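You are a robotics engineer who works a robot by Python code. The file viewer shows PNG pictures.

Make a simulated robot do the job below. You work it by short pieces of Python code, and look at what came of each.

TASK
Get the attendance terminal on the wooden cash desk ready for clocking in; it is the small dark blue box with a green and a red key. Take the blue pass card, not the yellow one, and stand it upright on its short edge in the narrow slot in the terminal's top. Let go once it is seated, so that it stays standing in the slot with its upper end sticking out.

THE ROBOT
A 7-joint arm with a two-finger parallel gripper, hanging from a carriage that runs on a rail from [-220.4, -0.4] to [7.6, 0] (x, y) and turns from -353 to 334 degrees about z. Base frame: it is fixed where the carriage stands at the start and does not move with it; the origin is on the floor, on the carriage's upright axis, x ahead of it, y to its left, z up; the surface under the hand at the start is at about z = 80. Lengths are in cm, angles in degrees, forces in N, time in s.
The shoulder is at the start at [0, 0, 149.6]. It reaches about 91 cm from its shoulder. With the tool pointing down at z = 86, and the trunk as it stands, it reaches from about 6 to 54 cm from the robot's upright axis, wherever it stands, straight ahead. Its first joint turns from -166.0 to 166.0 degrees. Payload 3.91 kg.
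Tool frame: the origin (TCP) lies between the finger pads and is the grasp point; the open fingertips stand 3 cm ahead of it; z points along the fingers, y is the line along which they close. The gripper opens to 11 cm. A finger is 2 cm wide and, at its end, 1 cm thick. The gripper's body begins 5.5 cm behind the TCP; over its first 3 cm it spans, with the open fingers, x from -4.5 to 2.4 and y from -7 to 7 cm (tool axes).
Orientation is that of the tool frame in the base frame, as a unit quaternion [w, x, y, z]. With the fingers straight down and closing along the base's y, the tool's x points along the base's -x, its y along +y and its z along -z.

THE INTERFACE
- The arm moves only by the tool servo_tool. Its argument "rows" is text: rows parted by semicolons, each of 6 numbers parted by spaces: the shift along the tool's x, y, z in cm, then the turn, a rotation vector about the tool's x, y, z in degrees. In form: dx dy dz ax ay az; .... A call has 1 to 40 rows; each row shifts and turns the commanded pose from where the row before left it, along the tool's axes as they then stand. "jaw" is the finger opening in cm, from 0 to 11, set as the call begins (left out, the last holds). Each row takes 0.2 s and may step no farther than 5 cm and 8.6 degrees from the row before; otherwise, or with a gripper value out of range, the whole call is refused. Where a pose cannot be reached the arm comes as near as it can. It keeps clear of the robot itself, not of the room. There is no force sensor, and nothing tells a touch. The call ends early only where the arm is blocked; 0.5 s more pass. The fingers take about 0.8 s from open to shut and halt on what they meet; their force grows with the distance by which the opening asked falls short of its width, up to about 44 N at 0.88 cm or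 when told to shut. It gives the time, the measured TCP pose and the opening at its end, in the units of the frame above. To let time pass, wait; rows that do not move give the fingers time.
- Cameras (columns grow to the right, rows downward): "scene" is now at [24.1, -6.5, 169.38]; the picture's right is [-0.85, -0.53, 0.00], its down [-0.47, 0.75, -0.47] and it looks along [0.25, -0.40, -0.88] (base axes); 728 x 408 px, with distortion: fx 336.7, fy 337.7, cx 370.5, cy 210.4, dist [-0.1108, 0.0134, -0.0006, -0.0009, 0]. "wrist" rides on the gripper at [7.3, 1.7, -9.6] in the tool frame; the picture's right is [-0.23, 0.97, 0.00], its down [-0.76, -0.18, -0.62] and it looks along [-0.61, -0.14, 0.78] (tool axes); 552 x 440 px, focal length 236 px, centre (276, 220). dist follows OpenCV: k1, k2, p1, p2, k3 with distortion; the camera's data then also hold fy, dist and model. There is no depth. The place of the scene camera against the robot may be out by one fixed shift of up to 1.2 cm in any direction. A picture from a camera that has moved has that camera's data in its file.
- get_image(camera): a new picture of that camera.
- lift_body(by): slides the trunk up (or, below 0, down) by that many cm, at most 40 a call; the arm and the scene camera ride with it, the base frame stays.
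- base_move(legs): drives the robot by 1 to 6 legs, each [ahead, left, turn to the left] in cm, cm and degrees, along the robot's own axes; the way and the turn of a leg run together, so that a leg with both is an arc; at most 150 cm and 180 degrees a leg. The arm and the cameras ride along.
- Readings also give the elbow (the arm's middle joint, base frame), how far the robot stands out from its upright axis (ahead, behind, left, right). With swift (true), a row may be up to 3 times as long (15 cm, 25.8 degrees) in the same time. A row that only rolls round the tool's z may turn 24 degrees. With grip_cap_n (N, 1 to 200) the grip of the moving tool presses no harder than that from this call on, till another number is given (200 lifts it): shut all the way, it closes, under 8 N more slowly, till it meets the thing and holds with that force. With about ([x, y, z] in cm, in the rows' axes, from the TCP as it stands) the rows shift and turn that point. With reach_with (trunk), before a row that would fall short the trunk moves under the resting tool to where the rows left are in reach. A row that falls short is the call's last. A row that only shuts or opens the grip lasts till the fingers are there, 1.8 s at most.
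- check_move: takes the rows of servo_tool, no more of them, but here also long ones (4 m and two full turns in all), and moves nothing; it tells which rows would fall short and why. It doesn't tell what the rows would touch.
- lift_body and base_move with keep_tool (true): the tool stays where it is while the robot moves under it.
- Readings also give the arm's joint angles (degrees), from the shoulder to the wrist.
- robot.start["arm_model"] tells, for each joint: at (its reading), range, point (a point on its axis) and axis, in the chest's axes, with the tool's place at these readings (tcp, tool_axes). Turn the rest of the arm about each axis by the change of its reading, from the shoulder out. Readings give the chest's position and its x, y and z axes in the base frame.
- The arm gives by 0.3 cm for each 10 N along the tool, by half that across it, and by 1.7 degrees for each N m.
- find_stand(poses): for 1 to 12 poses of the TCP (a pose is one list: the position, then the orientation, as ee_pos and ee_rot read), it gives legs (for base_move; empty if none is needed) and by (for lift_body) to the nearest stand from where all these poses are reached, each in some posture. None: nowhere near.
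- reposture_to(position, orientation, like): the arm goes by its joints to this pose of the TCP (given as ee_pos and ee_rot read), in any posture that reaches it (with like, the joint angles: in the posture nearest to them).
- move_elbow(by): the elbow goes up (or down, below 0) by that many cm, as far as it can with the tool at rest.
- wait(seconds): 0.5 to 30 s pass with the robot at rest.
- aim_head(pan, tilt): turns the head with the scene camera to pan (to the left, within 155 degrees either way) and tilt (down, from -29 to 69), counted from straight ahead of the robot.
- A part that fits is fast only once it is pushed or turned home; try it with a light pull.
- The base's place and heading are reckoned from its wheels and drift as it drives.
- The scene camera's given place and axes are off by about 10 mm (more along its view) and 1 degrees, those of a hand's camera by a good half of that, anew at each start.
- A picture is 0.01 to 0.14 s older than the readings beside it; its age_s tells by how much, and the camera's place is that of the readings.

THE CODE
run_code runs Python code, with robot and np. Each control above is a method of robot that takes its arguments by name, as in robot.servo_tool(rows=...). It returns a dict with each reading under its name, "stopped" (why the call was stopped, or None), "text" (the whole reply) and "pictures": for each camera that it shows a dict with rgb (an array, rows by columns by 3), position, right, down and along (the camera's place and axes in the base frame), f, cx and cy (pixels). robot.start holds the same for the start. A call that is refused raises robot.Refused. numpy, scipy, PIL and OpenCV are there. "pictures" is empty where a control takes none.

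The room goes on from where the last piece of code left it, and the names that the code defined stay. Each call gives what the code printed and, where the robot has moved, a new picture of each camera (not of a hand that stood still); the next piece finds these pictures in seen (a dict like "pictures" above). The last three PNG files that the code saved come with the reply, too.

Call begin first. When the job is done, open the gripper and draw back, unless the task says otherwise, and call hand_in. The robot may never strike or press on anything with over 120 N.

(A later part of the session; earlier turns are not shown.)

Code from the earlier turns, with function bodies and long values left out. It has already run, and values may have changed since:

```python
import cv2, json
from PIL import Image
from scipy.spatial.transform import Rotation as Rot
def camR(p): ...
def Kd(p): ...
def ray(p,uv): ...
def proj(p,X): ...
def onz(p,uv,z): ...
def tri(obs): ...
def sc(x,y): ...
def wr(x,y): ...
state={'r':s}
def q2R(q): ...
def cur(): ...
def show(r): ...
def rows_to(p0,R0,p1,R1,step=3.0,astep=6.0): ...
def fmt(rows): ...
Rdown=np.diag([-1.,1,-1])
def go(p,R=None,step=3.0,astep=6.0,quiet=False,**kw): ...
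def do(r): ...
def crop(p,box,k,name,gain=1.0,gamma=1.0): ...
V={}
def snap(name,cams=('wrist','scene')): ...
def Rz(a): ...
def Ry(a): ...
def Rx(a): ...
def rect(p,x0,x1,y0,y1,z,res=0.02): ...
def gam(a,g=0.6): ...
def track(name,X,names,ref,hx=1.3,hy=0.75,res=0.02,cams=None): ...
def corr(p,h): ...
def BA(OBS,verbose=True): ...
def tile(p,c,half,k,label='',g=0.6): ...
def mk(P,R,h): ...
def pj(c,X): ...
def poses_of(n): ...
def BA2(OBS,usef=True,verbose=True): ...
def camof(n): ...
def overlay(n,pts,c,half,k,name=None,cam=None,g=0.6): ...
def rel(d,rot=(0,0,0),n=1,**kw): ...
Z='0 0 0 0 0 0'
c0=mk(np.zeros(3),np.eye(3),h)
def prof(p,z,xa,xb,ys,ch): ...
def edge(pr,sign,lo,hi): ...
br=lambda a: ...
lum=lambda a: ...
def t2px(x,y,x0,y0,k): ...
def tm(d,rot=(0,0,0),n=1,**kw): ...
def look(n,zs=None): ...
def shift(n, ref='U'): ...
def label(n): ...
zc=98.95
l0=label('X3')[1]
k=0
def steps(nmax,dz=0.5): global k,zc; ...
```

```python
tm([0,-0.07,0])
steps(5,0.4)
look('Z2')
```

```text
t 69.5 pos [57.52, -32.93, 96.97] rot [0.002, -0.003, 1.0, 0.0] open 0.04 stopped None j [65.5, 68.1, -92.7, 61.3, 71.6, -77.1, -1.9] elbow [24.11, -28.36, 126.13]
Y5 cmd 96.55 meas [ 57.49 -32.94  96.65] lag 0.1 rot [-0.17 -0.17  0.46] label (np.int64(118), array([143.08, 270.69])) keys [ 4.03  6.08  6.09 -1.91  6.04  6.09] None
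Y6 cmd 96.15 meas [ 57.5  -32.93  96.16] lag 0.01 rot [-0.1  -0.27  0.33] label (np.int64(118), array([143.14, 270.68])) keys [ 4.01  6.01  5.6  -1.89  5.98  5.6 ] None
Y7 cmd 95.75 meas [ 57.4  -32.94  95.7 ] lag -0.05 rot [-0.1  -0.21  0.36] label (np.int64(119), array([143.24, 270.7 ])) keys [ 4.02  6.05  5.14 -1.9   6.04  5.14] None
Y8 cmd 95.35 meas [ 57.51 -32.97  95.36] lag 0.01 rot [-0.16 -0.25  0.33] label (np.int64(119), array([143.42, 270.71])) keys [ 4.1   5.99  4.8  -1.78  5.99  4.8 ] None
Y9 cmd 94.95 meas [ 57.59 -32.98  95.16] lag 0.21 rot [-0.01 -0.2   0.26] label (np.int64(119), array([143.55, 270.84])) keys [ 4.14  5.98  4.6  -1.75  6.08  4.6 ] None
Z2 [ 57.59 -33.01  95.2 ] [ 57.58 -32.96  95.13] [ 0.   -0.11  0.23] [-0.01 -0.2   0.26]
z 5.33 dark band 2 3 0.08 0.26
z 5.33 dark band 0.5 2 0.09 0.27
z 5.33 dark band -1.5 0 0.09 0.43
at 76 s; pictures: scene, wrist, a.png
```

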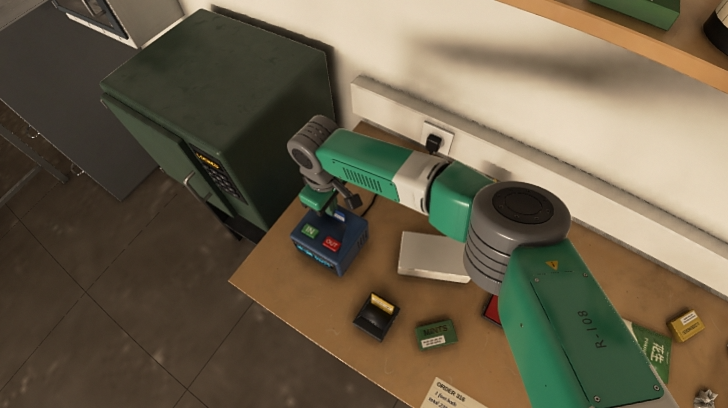

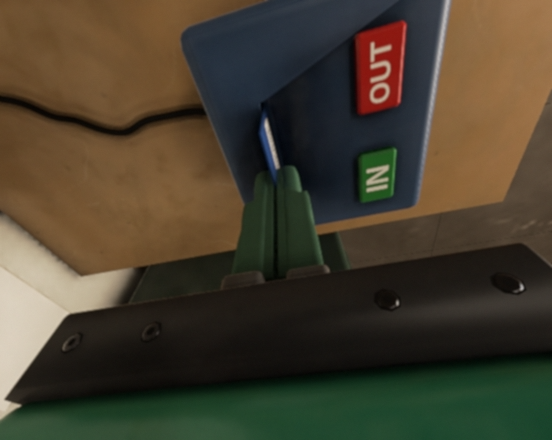

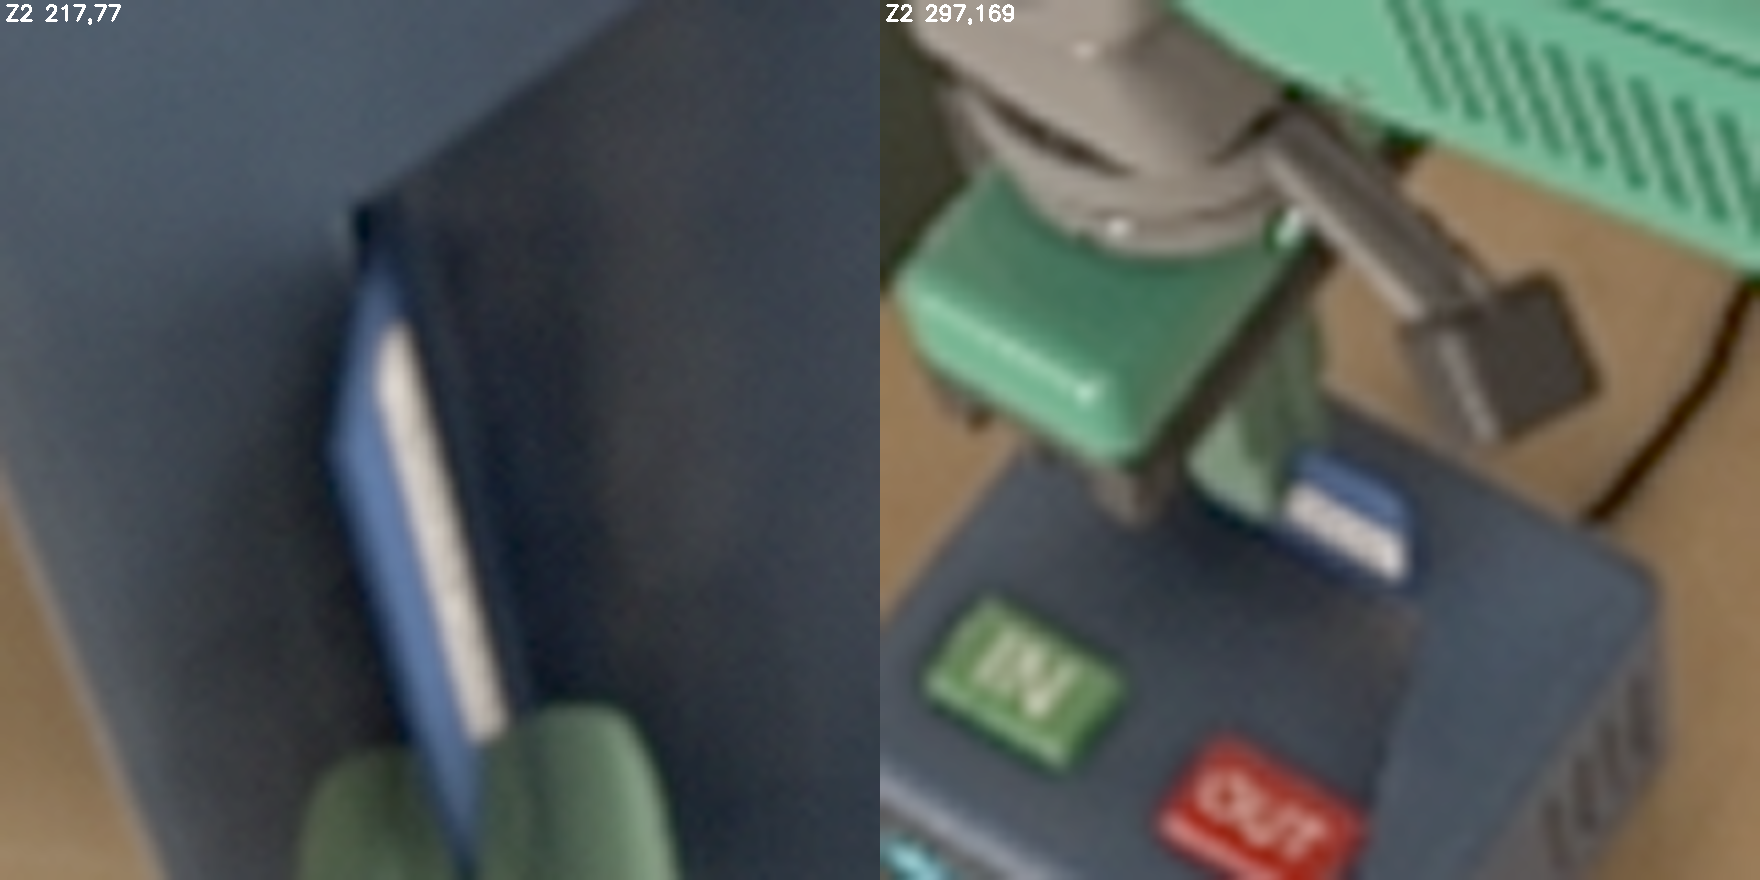

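```python
def imshift(a,b,box):
    x0,y0,x1,y1=box
    A=V[a]['rgb'][y0:y1,x0:x1].astype(np.float32).mean(2);B=V[b]['rgb'][y0:y1,x0:x1].astype(np.float32).mean(2)
    M=np.eye(2,3,dtype=np.float32);cv2.findTransformECC(A,B,M,cv2.MOTION_TRANSLATION,(3,100,1e-6),None,3);return M[:,2].round(2)
for b in ['Z1_s','Z2_s']: print(b,'terminal',imshift('X3_s',b,(290,225,345,275)),'holder',imshift('X3_s',b,(350,290,460,350)),'safe',imshift('X3_s',b,(100,60,240,230)),V[b]['position'])
steps(1,0.25)
look('Z3')
b='Z3_s';print(b,'terminal',imshift('X3_s',b,(290,225,345,275)),'holder',imshift('X3_s',b,(350,290,460,350)),'safe',imshift('X3_s',b,(100,60,240,230)),V[b]['position'])
```

```text
Z1_s terminal [ 0.03 -0.  ] holder [-0.02 -0.01] safe [-0.02 -0.01] [ 31.16  -6.5  159.33]
Z2_s terminal [0.35 0.61] holder [0.01 0.36] safe [0.43 0.67] [ 31.17  -6.51 159.56]
Y10 cmd 94.7 meas [ 57.62 -33.    95.13] lag 0.43 rot [-0.01 -0.31  0.27] label (np.int64(119), array([143.33, 270.8 ])) keys [ 4.17  5.99  4.57 -1.7   6.09  4.57] None
halt
Z3 [ 57.63 -33.03  95.17] [ 57.62 -32.98  95.09] [ 0.   -0.23  0.23] [-0.01 -0.31  0.27]
z 5.3 dark band 2 3 0.08 0.26
z 5.3 dark band 0.5 2 0.1 0.27
z 5.3 dark band -1.5 0 0.09 0.39
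Z3_s terminal [0.32 0.69] holder [0.04 0.48] safe [0.47 0.77] [ 31.18  -6.52 159.56]
at 77 s; pictures: scene, wrist, a.png
```

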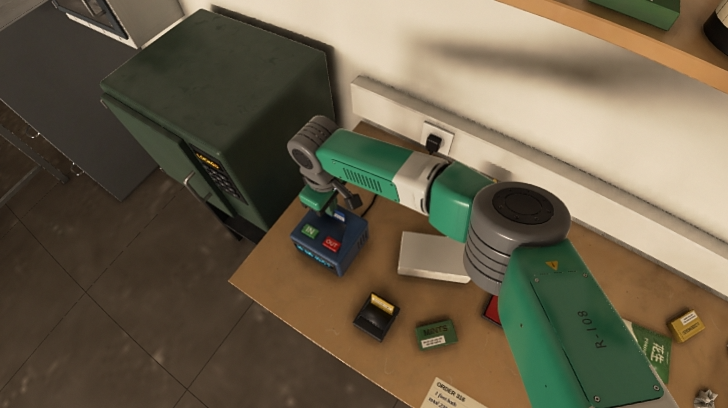

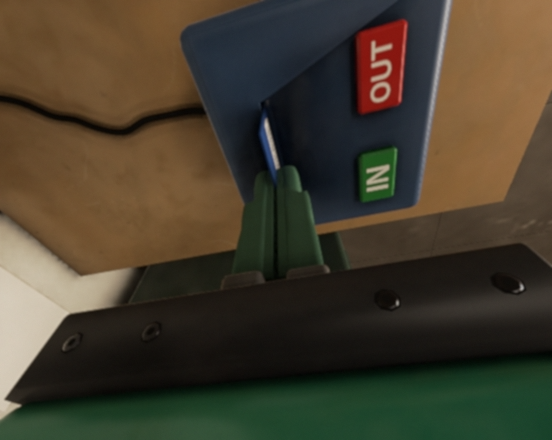

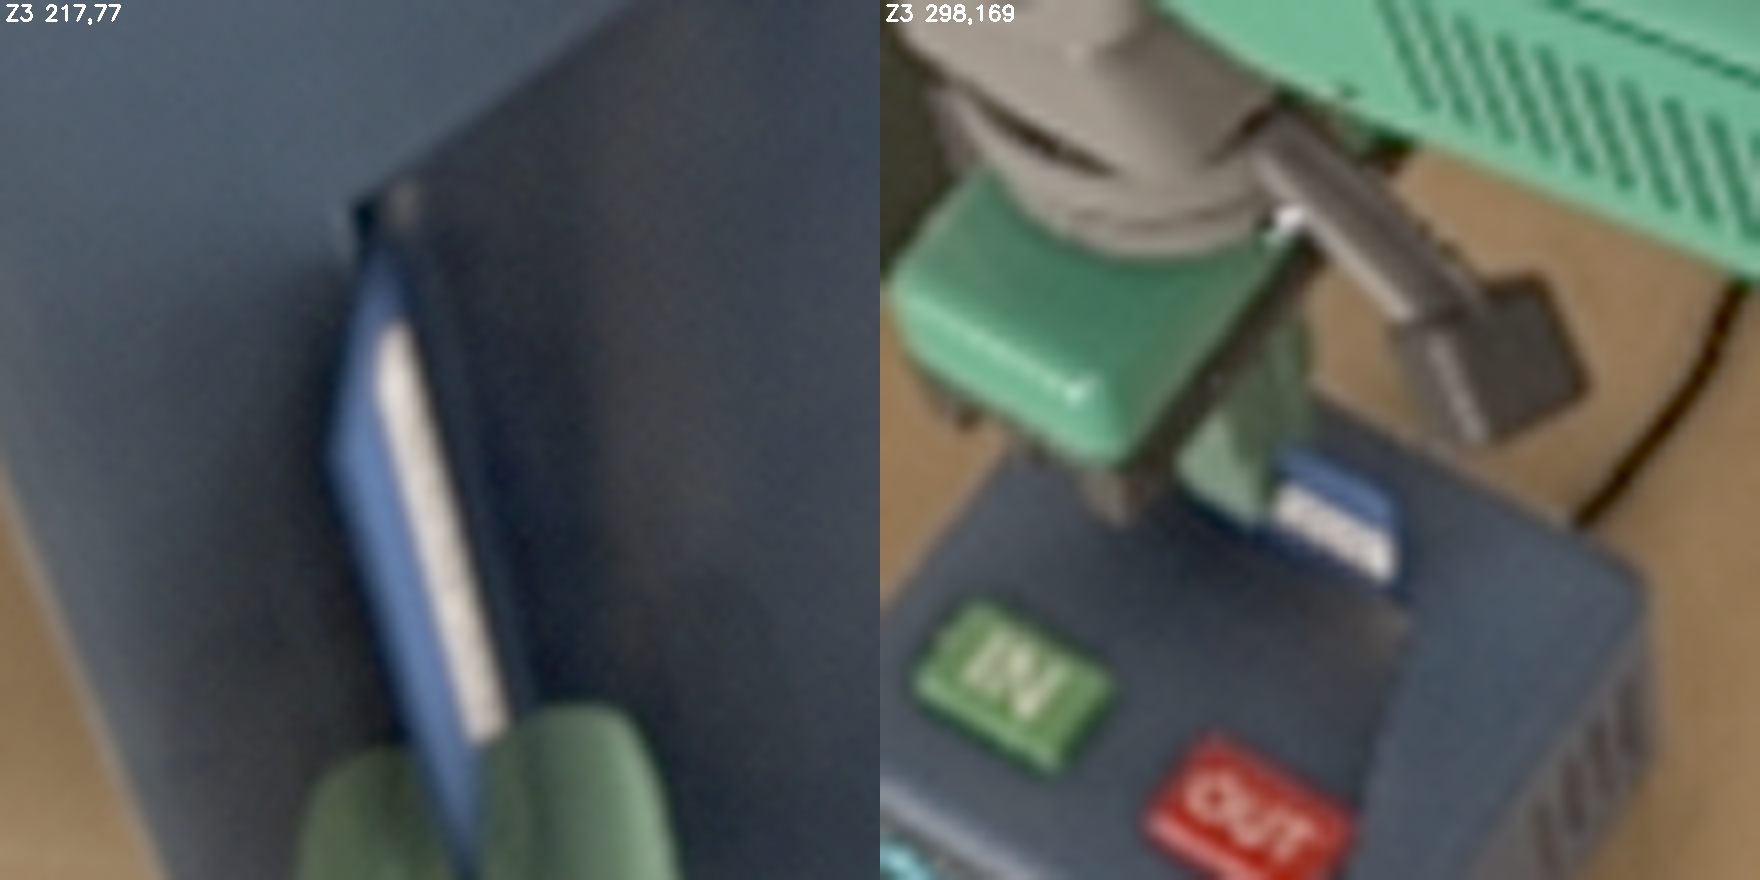

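```python
tm([0,0,-0.35],n=2)
do(robot.servo_tool(rows=Z,jaw=0.8))
do(robot.servo_tool(rows=Z+';'+Z,jaw=3.0))
state['r']=robot.wait(seconds=1.0)
look('Z4')
```

```text
t 77.9 pos [57.41, -33.03, 95.14] rot [0.004, -0.003, 1.0, -0.002] open 0.04 stopped None j [64.6, 67.1, -94.1, 58.9, 71.8, -74.7, -2.7] elbow [24.77, -27.97, 125.8]
t 79.0 pos [57.5, -32.94, 95.04] rot [0.003, -0.003, 1.0, -0.001] open 0.84 stopped None j [64.4, 67.0, -94.0, 58.6, 71.8, -74.6, -2.9] elbow [24.54, -27.69, 125.64]
t 79.8 pos [57.5, -32.94, 95.05] rot [0.003, -0.003, 1.0, -0.001] open 3.02 stopped None j [64.4, 67.0, -94.0, 58.6, 71.8, -74.6, -2.9] elbow [24.54, -27.69, 125.64]
Z4 [ 57.5  -32.94  95.04] [ 57.48 -32.92  95.  ] [-0.11 -0.46  0.34] [-0.16 -0.21  0.37]
z 5.19 dark band 2 3 -0.1 0.27
z 5.19 dark band 0.5 2 -0.1 0.44
z 5.19 dark band -1.5 0 -0.1 0.35
at 81 s; pictures: scene, wrist, a.png
```

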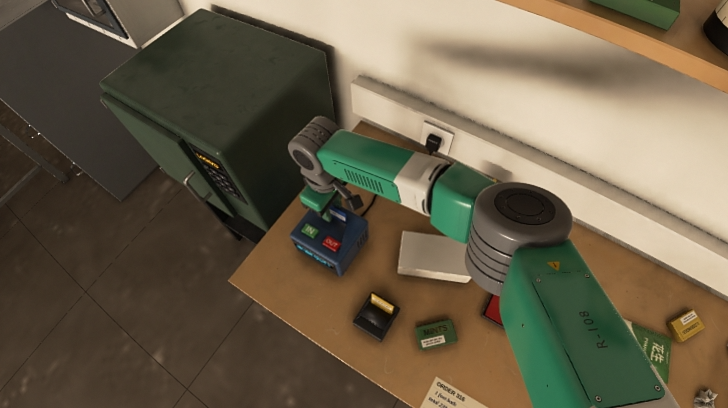

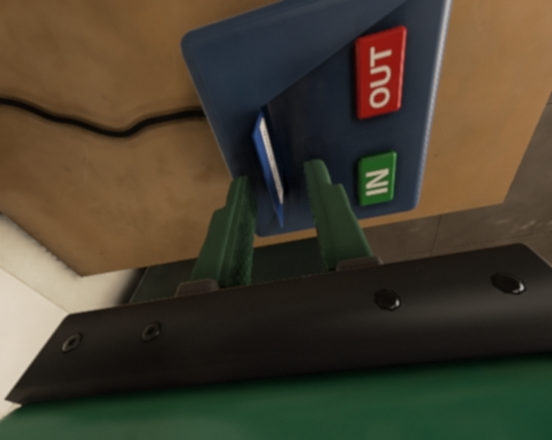

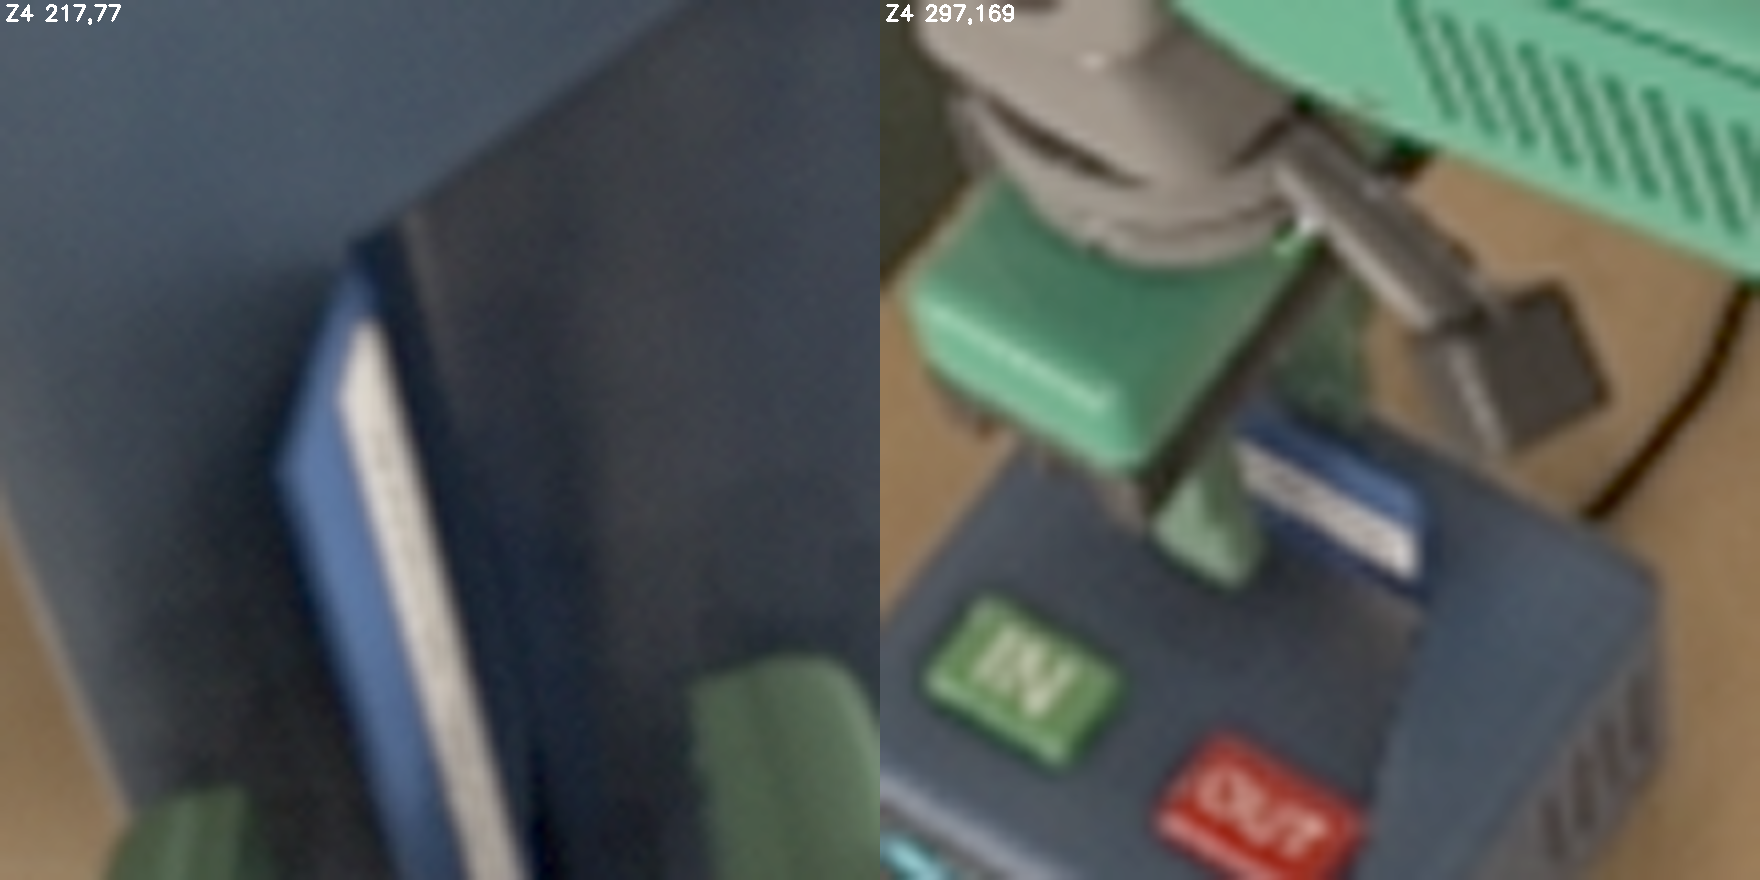

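```python
rel([0,0,7],n=6)
state['r']=robot.wait(seconds=0.5); snap('F1')
r=go([56,-26,102],Rz(-45)@Rdown,jaw=11)
state['r']=robot.wait(seconds=0.5); snap('F2')
r=go([56.5,-21,101],Rz(-80)@Rdown)
state['r']=robot.wait(seconds=0.5); snap('F3')
T=[]
for n in ['F1','F2','F3']:
    c=pj(camof(n),[56.6,-33,92])[0]; T.append(tile(V[n+'_w'],c,60,5,n))
Image.fromarray(np.hstack(T)).save('a.png')
```

```text
t 82.4 pos [57.51, -33.0, 102.15] rot [0.004, -0.003, 1.0, -0.002] open 3.02 stopped None j [67.7, 72.4, -92.2, 67.2, 74.3, -80.9, 0.7] elbow [23.73, -29.75, 128.84]
t 85.0 pos [55.95, -26.06, 102.03] rot [0.0, 0.381, 0.925, -0.002] open 11.0 stopped None j [70.2, 67.9, -90.5, 81.3, 68.0, -86.4, 56.7] elbow [21.92, -29.58, 126.32]
t 87.2 pos [56.56, -20.97, 101.04] rot [-0.001, 0.645, 0.764, -0.002] open 11.0 stopped None j [67.5, 63.4, -88.3, 85.2, 63.3, -89.5, 97.7] elbow [22.58, -27.9, 123.54]
at 88 s; pictures: scene, wrist, a.png
```

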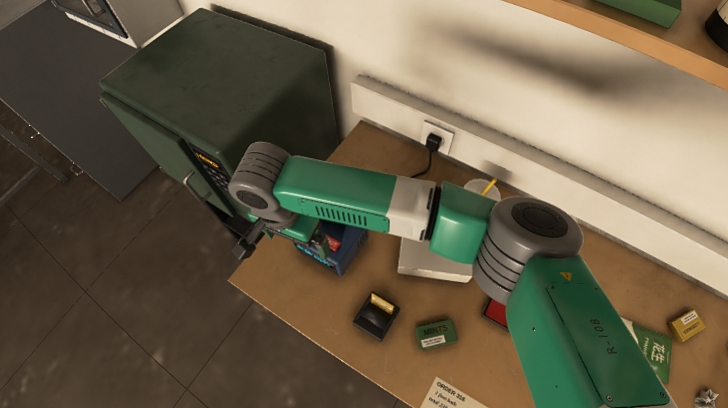

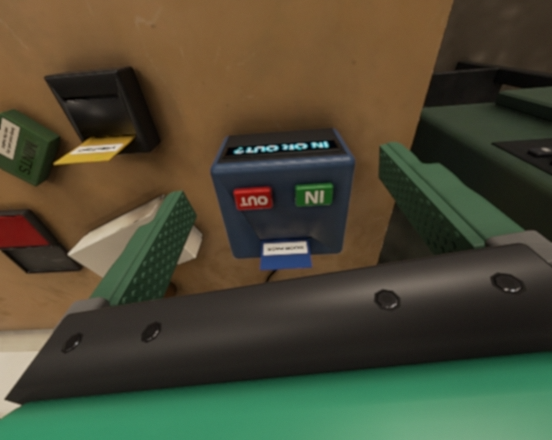

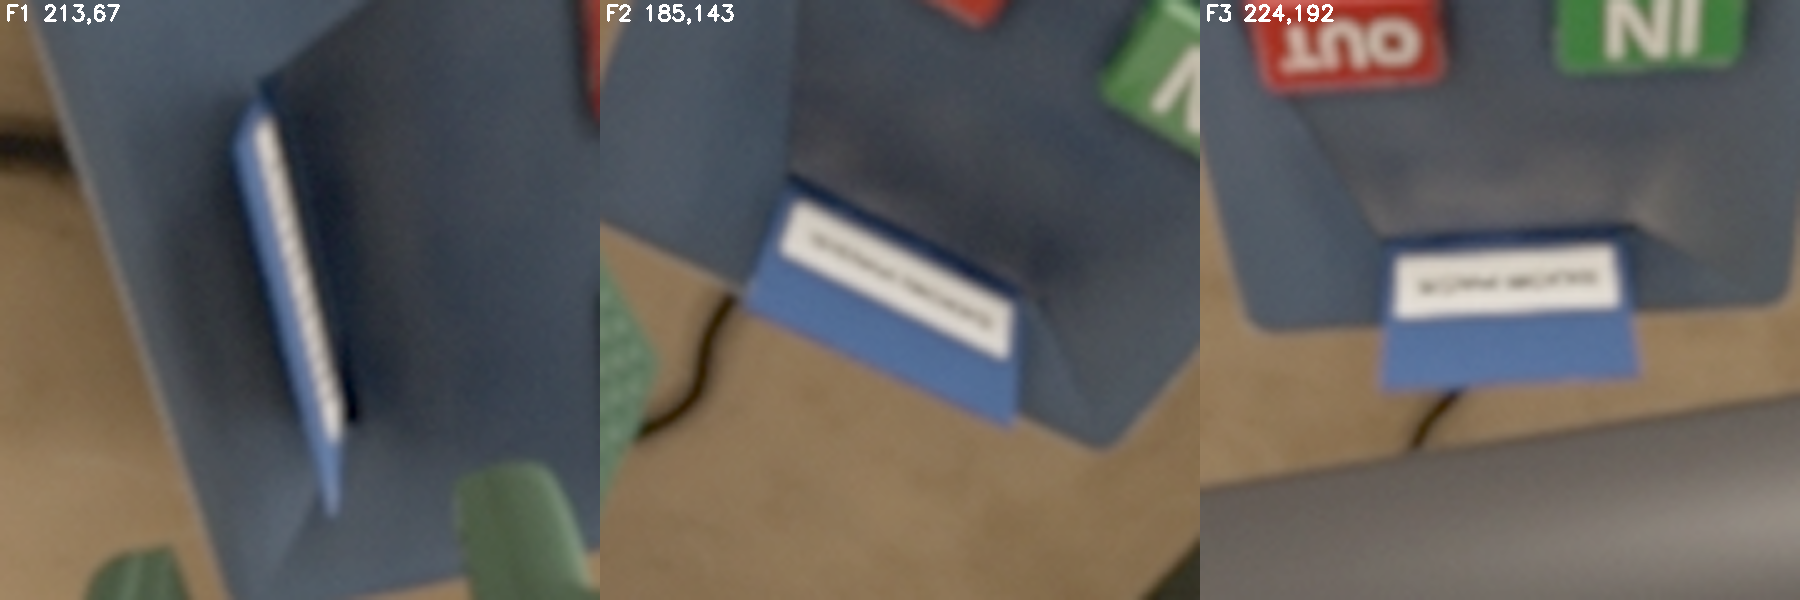

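```python
for nm,o in [('top -x',[('F1',t2px(233,148,213,67,5)),('F2',t2px(744-600,307,185,143,5)),('F3',t2px(1379-1200,390,224,192,5))]),('top +x',[('F1',t2px(333,518,213,67,5)),('F2',t2px(1015-600,429,185,143,5)),('F3',t2px(1642-1200,377,224,192,5))])]:
    print(nm,*tri([(camof(n),u) for n,u in o]))
r=go([50,-20,108],Rz(-40)@Rdown)
r=go([38,-24,108],Rdown)
state['r']=robot.wait(seconds=3); snap('END')
Image.fromarray(np.hstack([tile(V['M_s'],(350,262),80,5,'before',0.8),tile(V['END_s'],(350,262),80,5,'end',0.8)])).save('a.png')
```

```text
top -x [ 53.84 -33.29  93.9 ] [array([ 0. , -0.7]), array([0.4, 0.8]), array([-0.2, -0.3])]
top +x [ 59.29 -33.2   93.95] [array([ 0. , -0.6]), array([0.4, 0.8]), array([-0.2, -0.3])]
t 89.5 pos [49.85, -19.85, 108.06] rot [0.0, 0.339, 0.941, 0.003] open 11.0 stopped None j [78.6, 70.1, -91.5, 104.9, 70.6, -93.4, 65.6] elbow [17.32, -32.23, 127.36]
t 91.4 pos [38.04, -24.22, 107.88] rot [-0.001, 0.0, 1.0, 0.0] open 11.0 stopped None j [99.7, 74.9, -100.0, 121.3, 72.0, -89.7, 23.0] elbow [4.74, -34.15, 129.75]
at 94 s; pictures: scene, wrist, a.png
```

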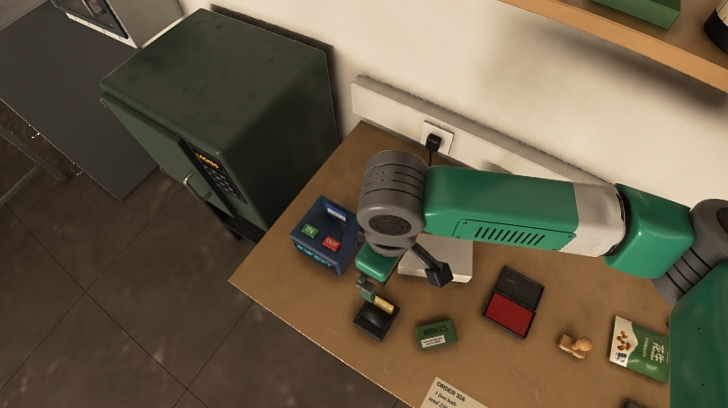

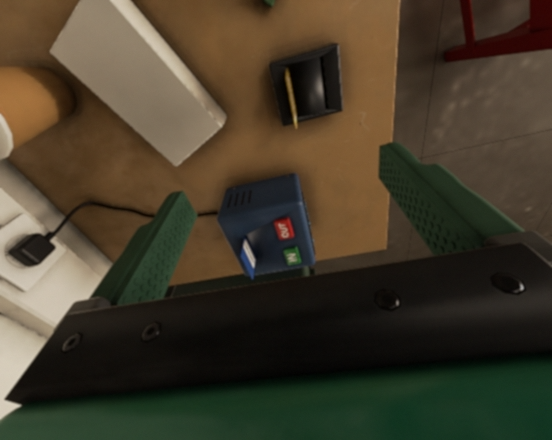

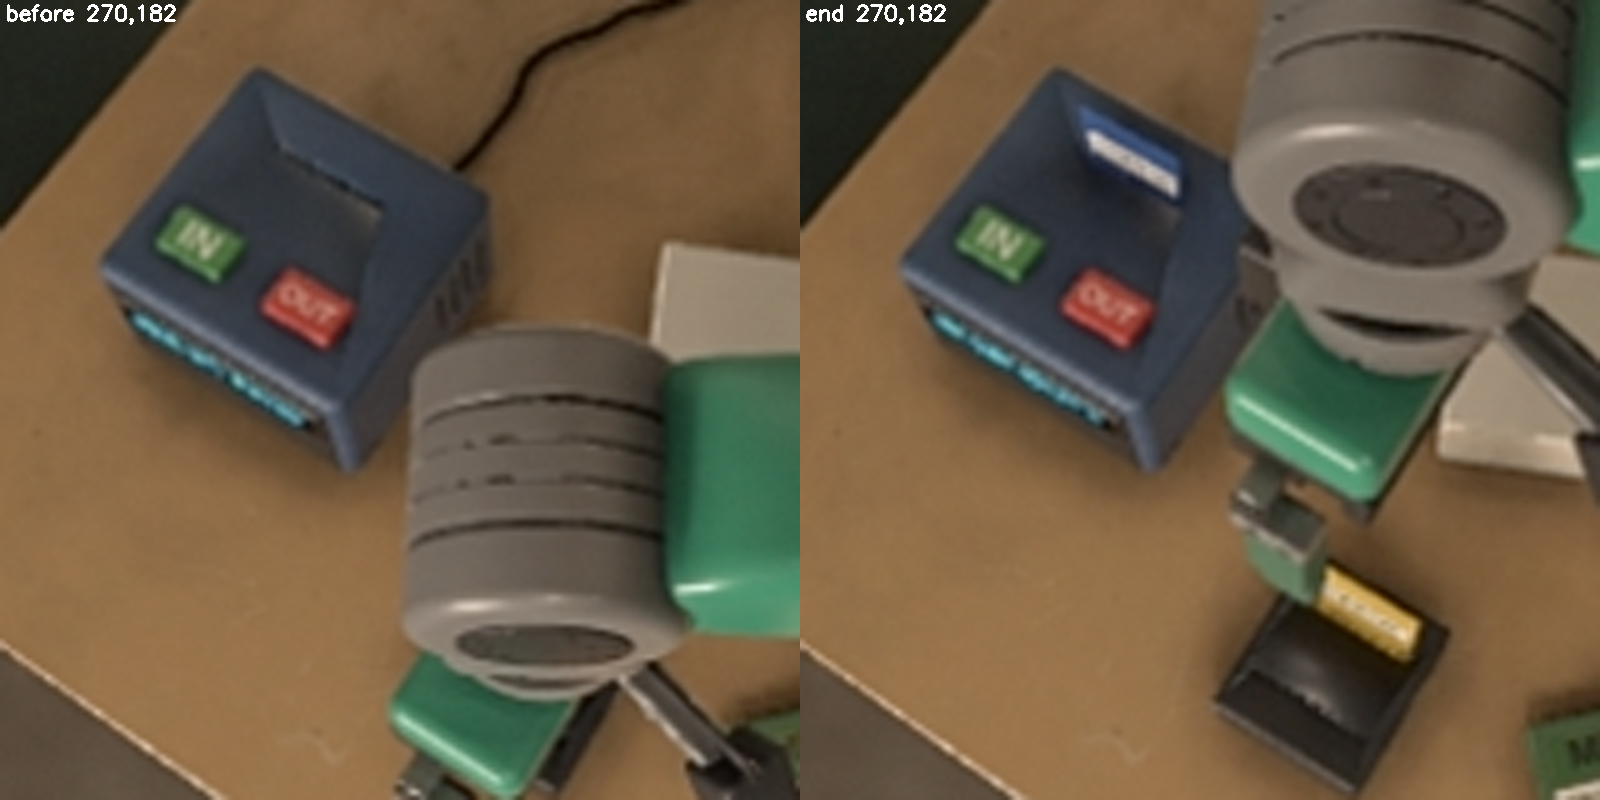

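Request:
hand_in()

```text
Handed in.
```

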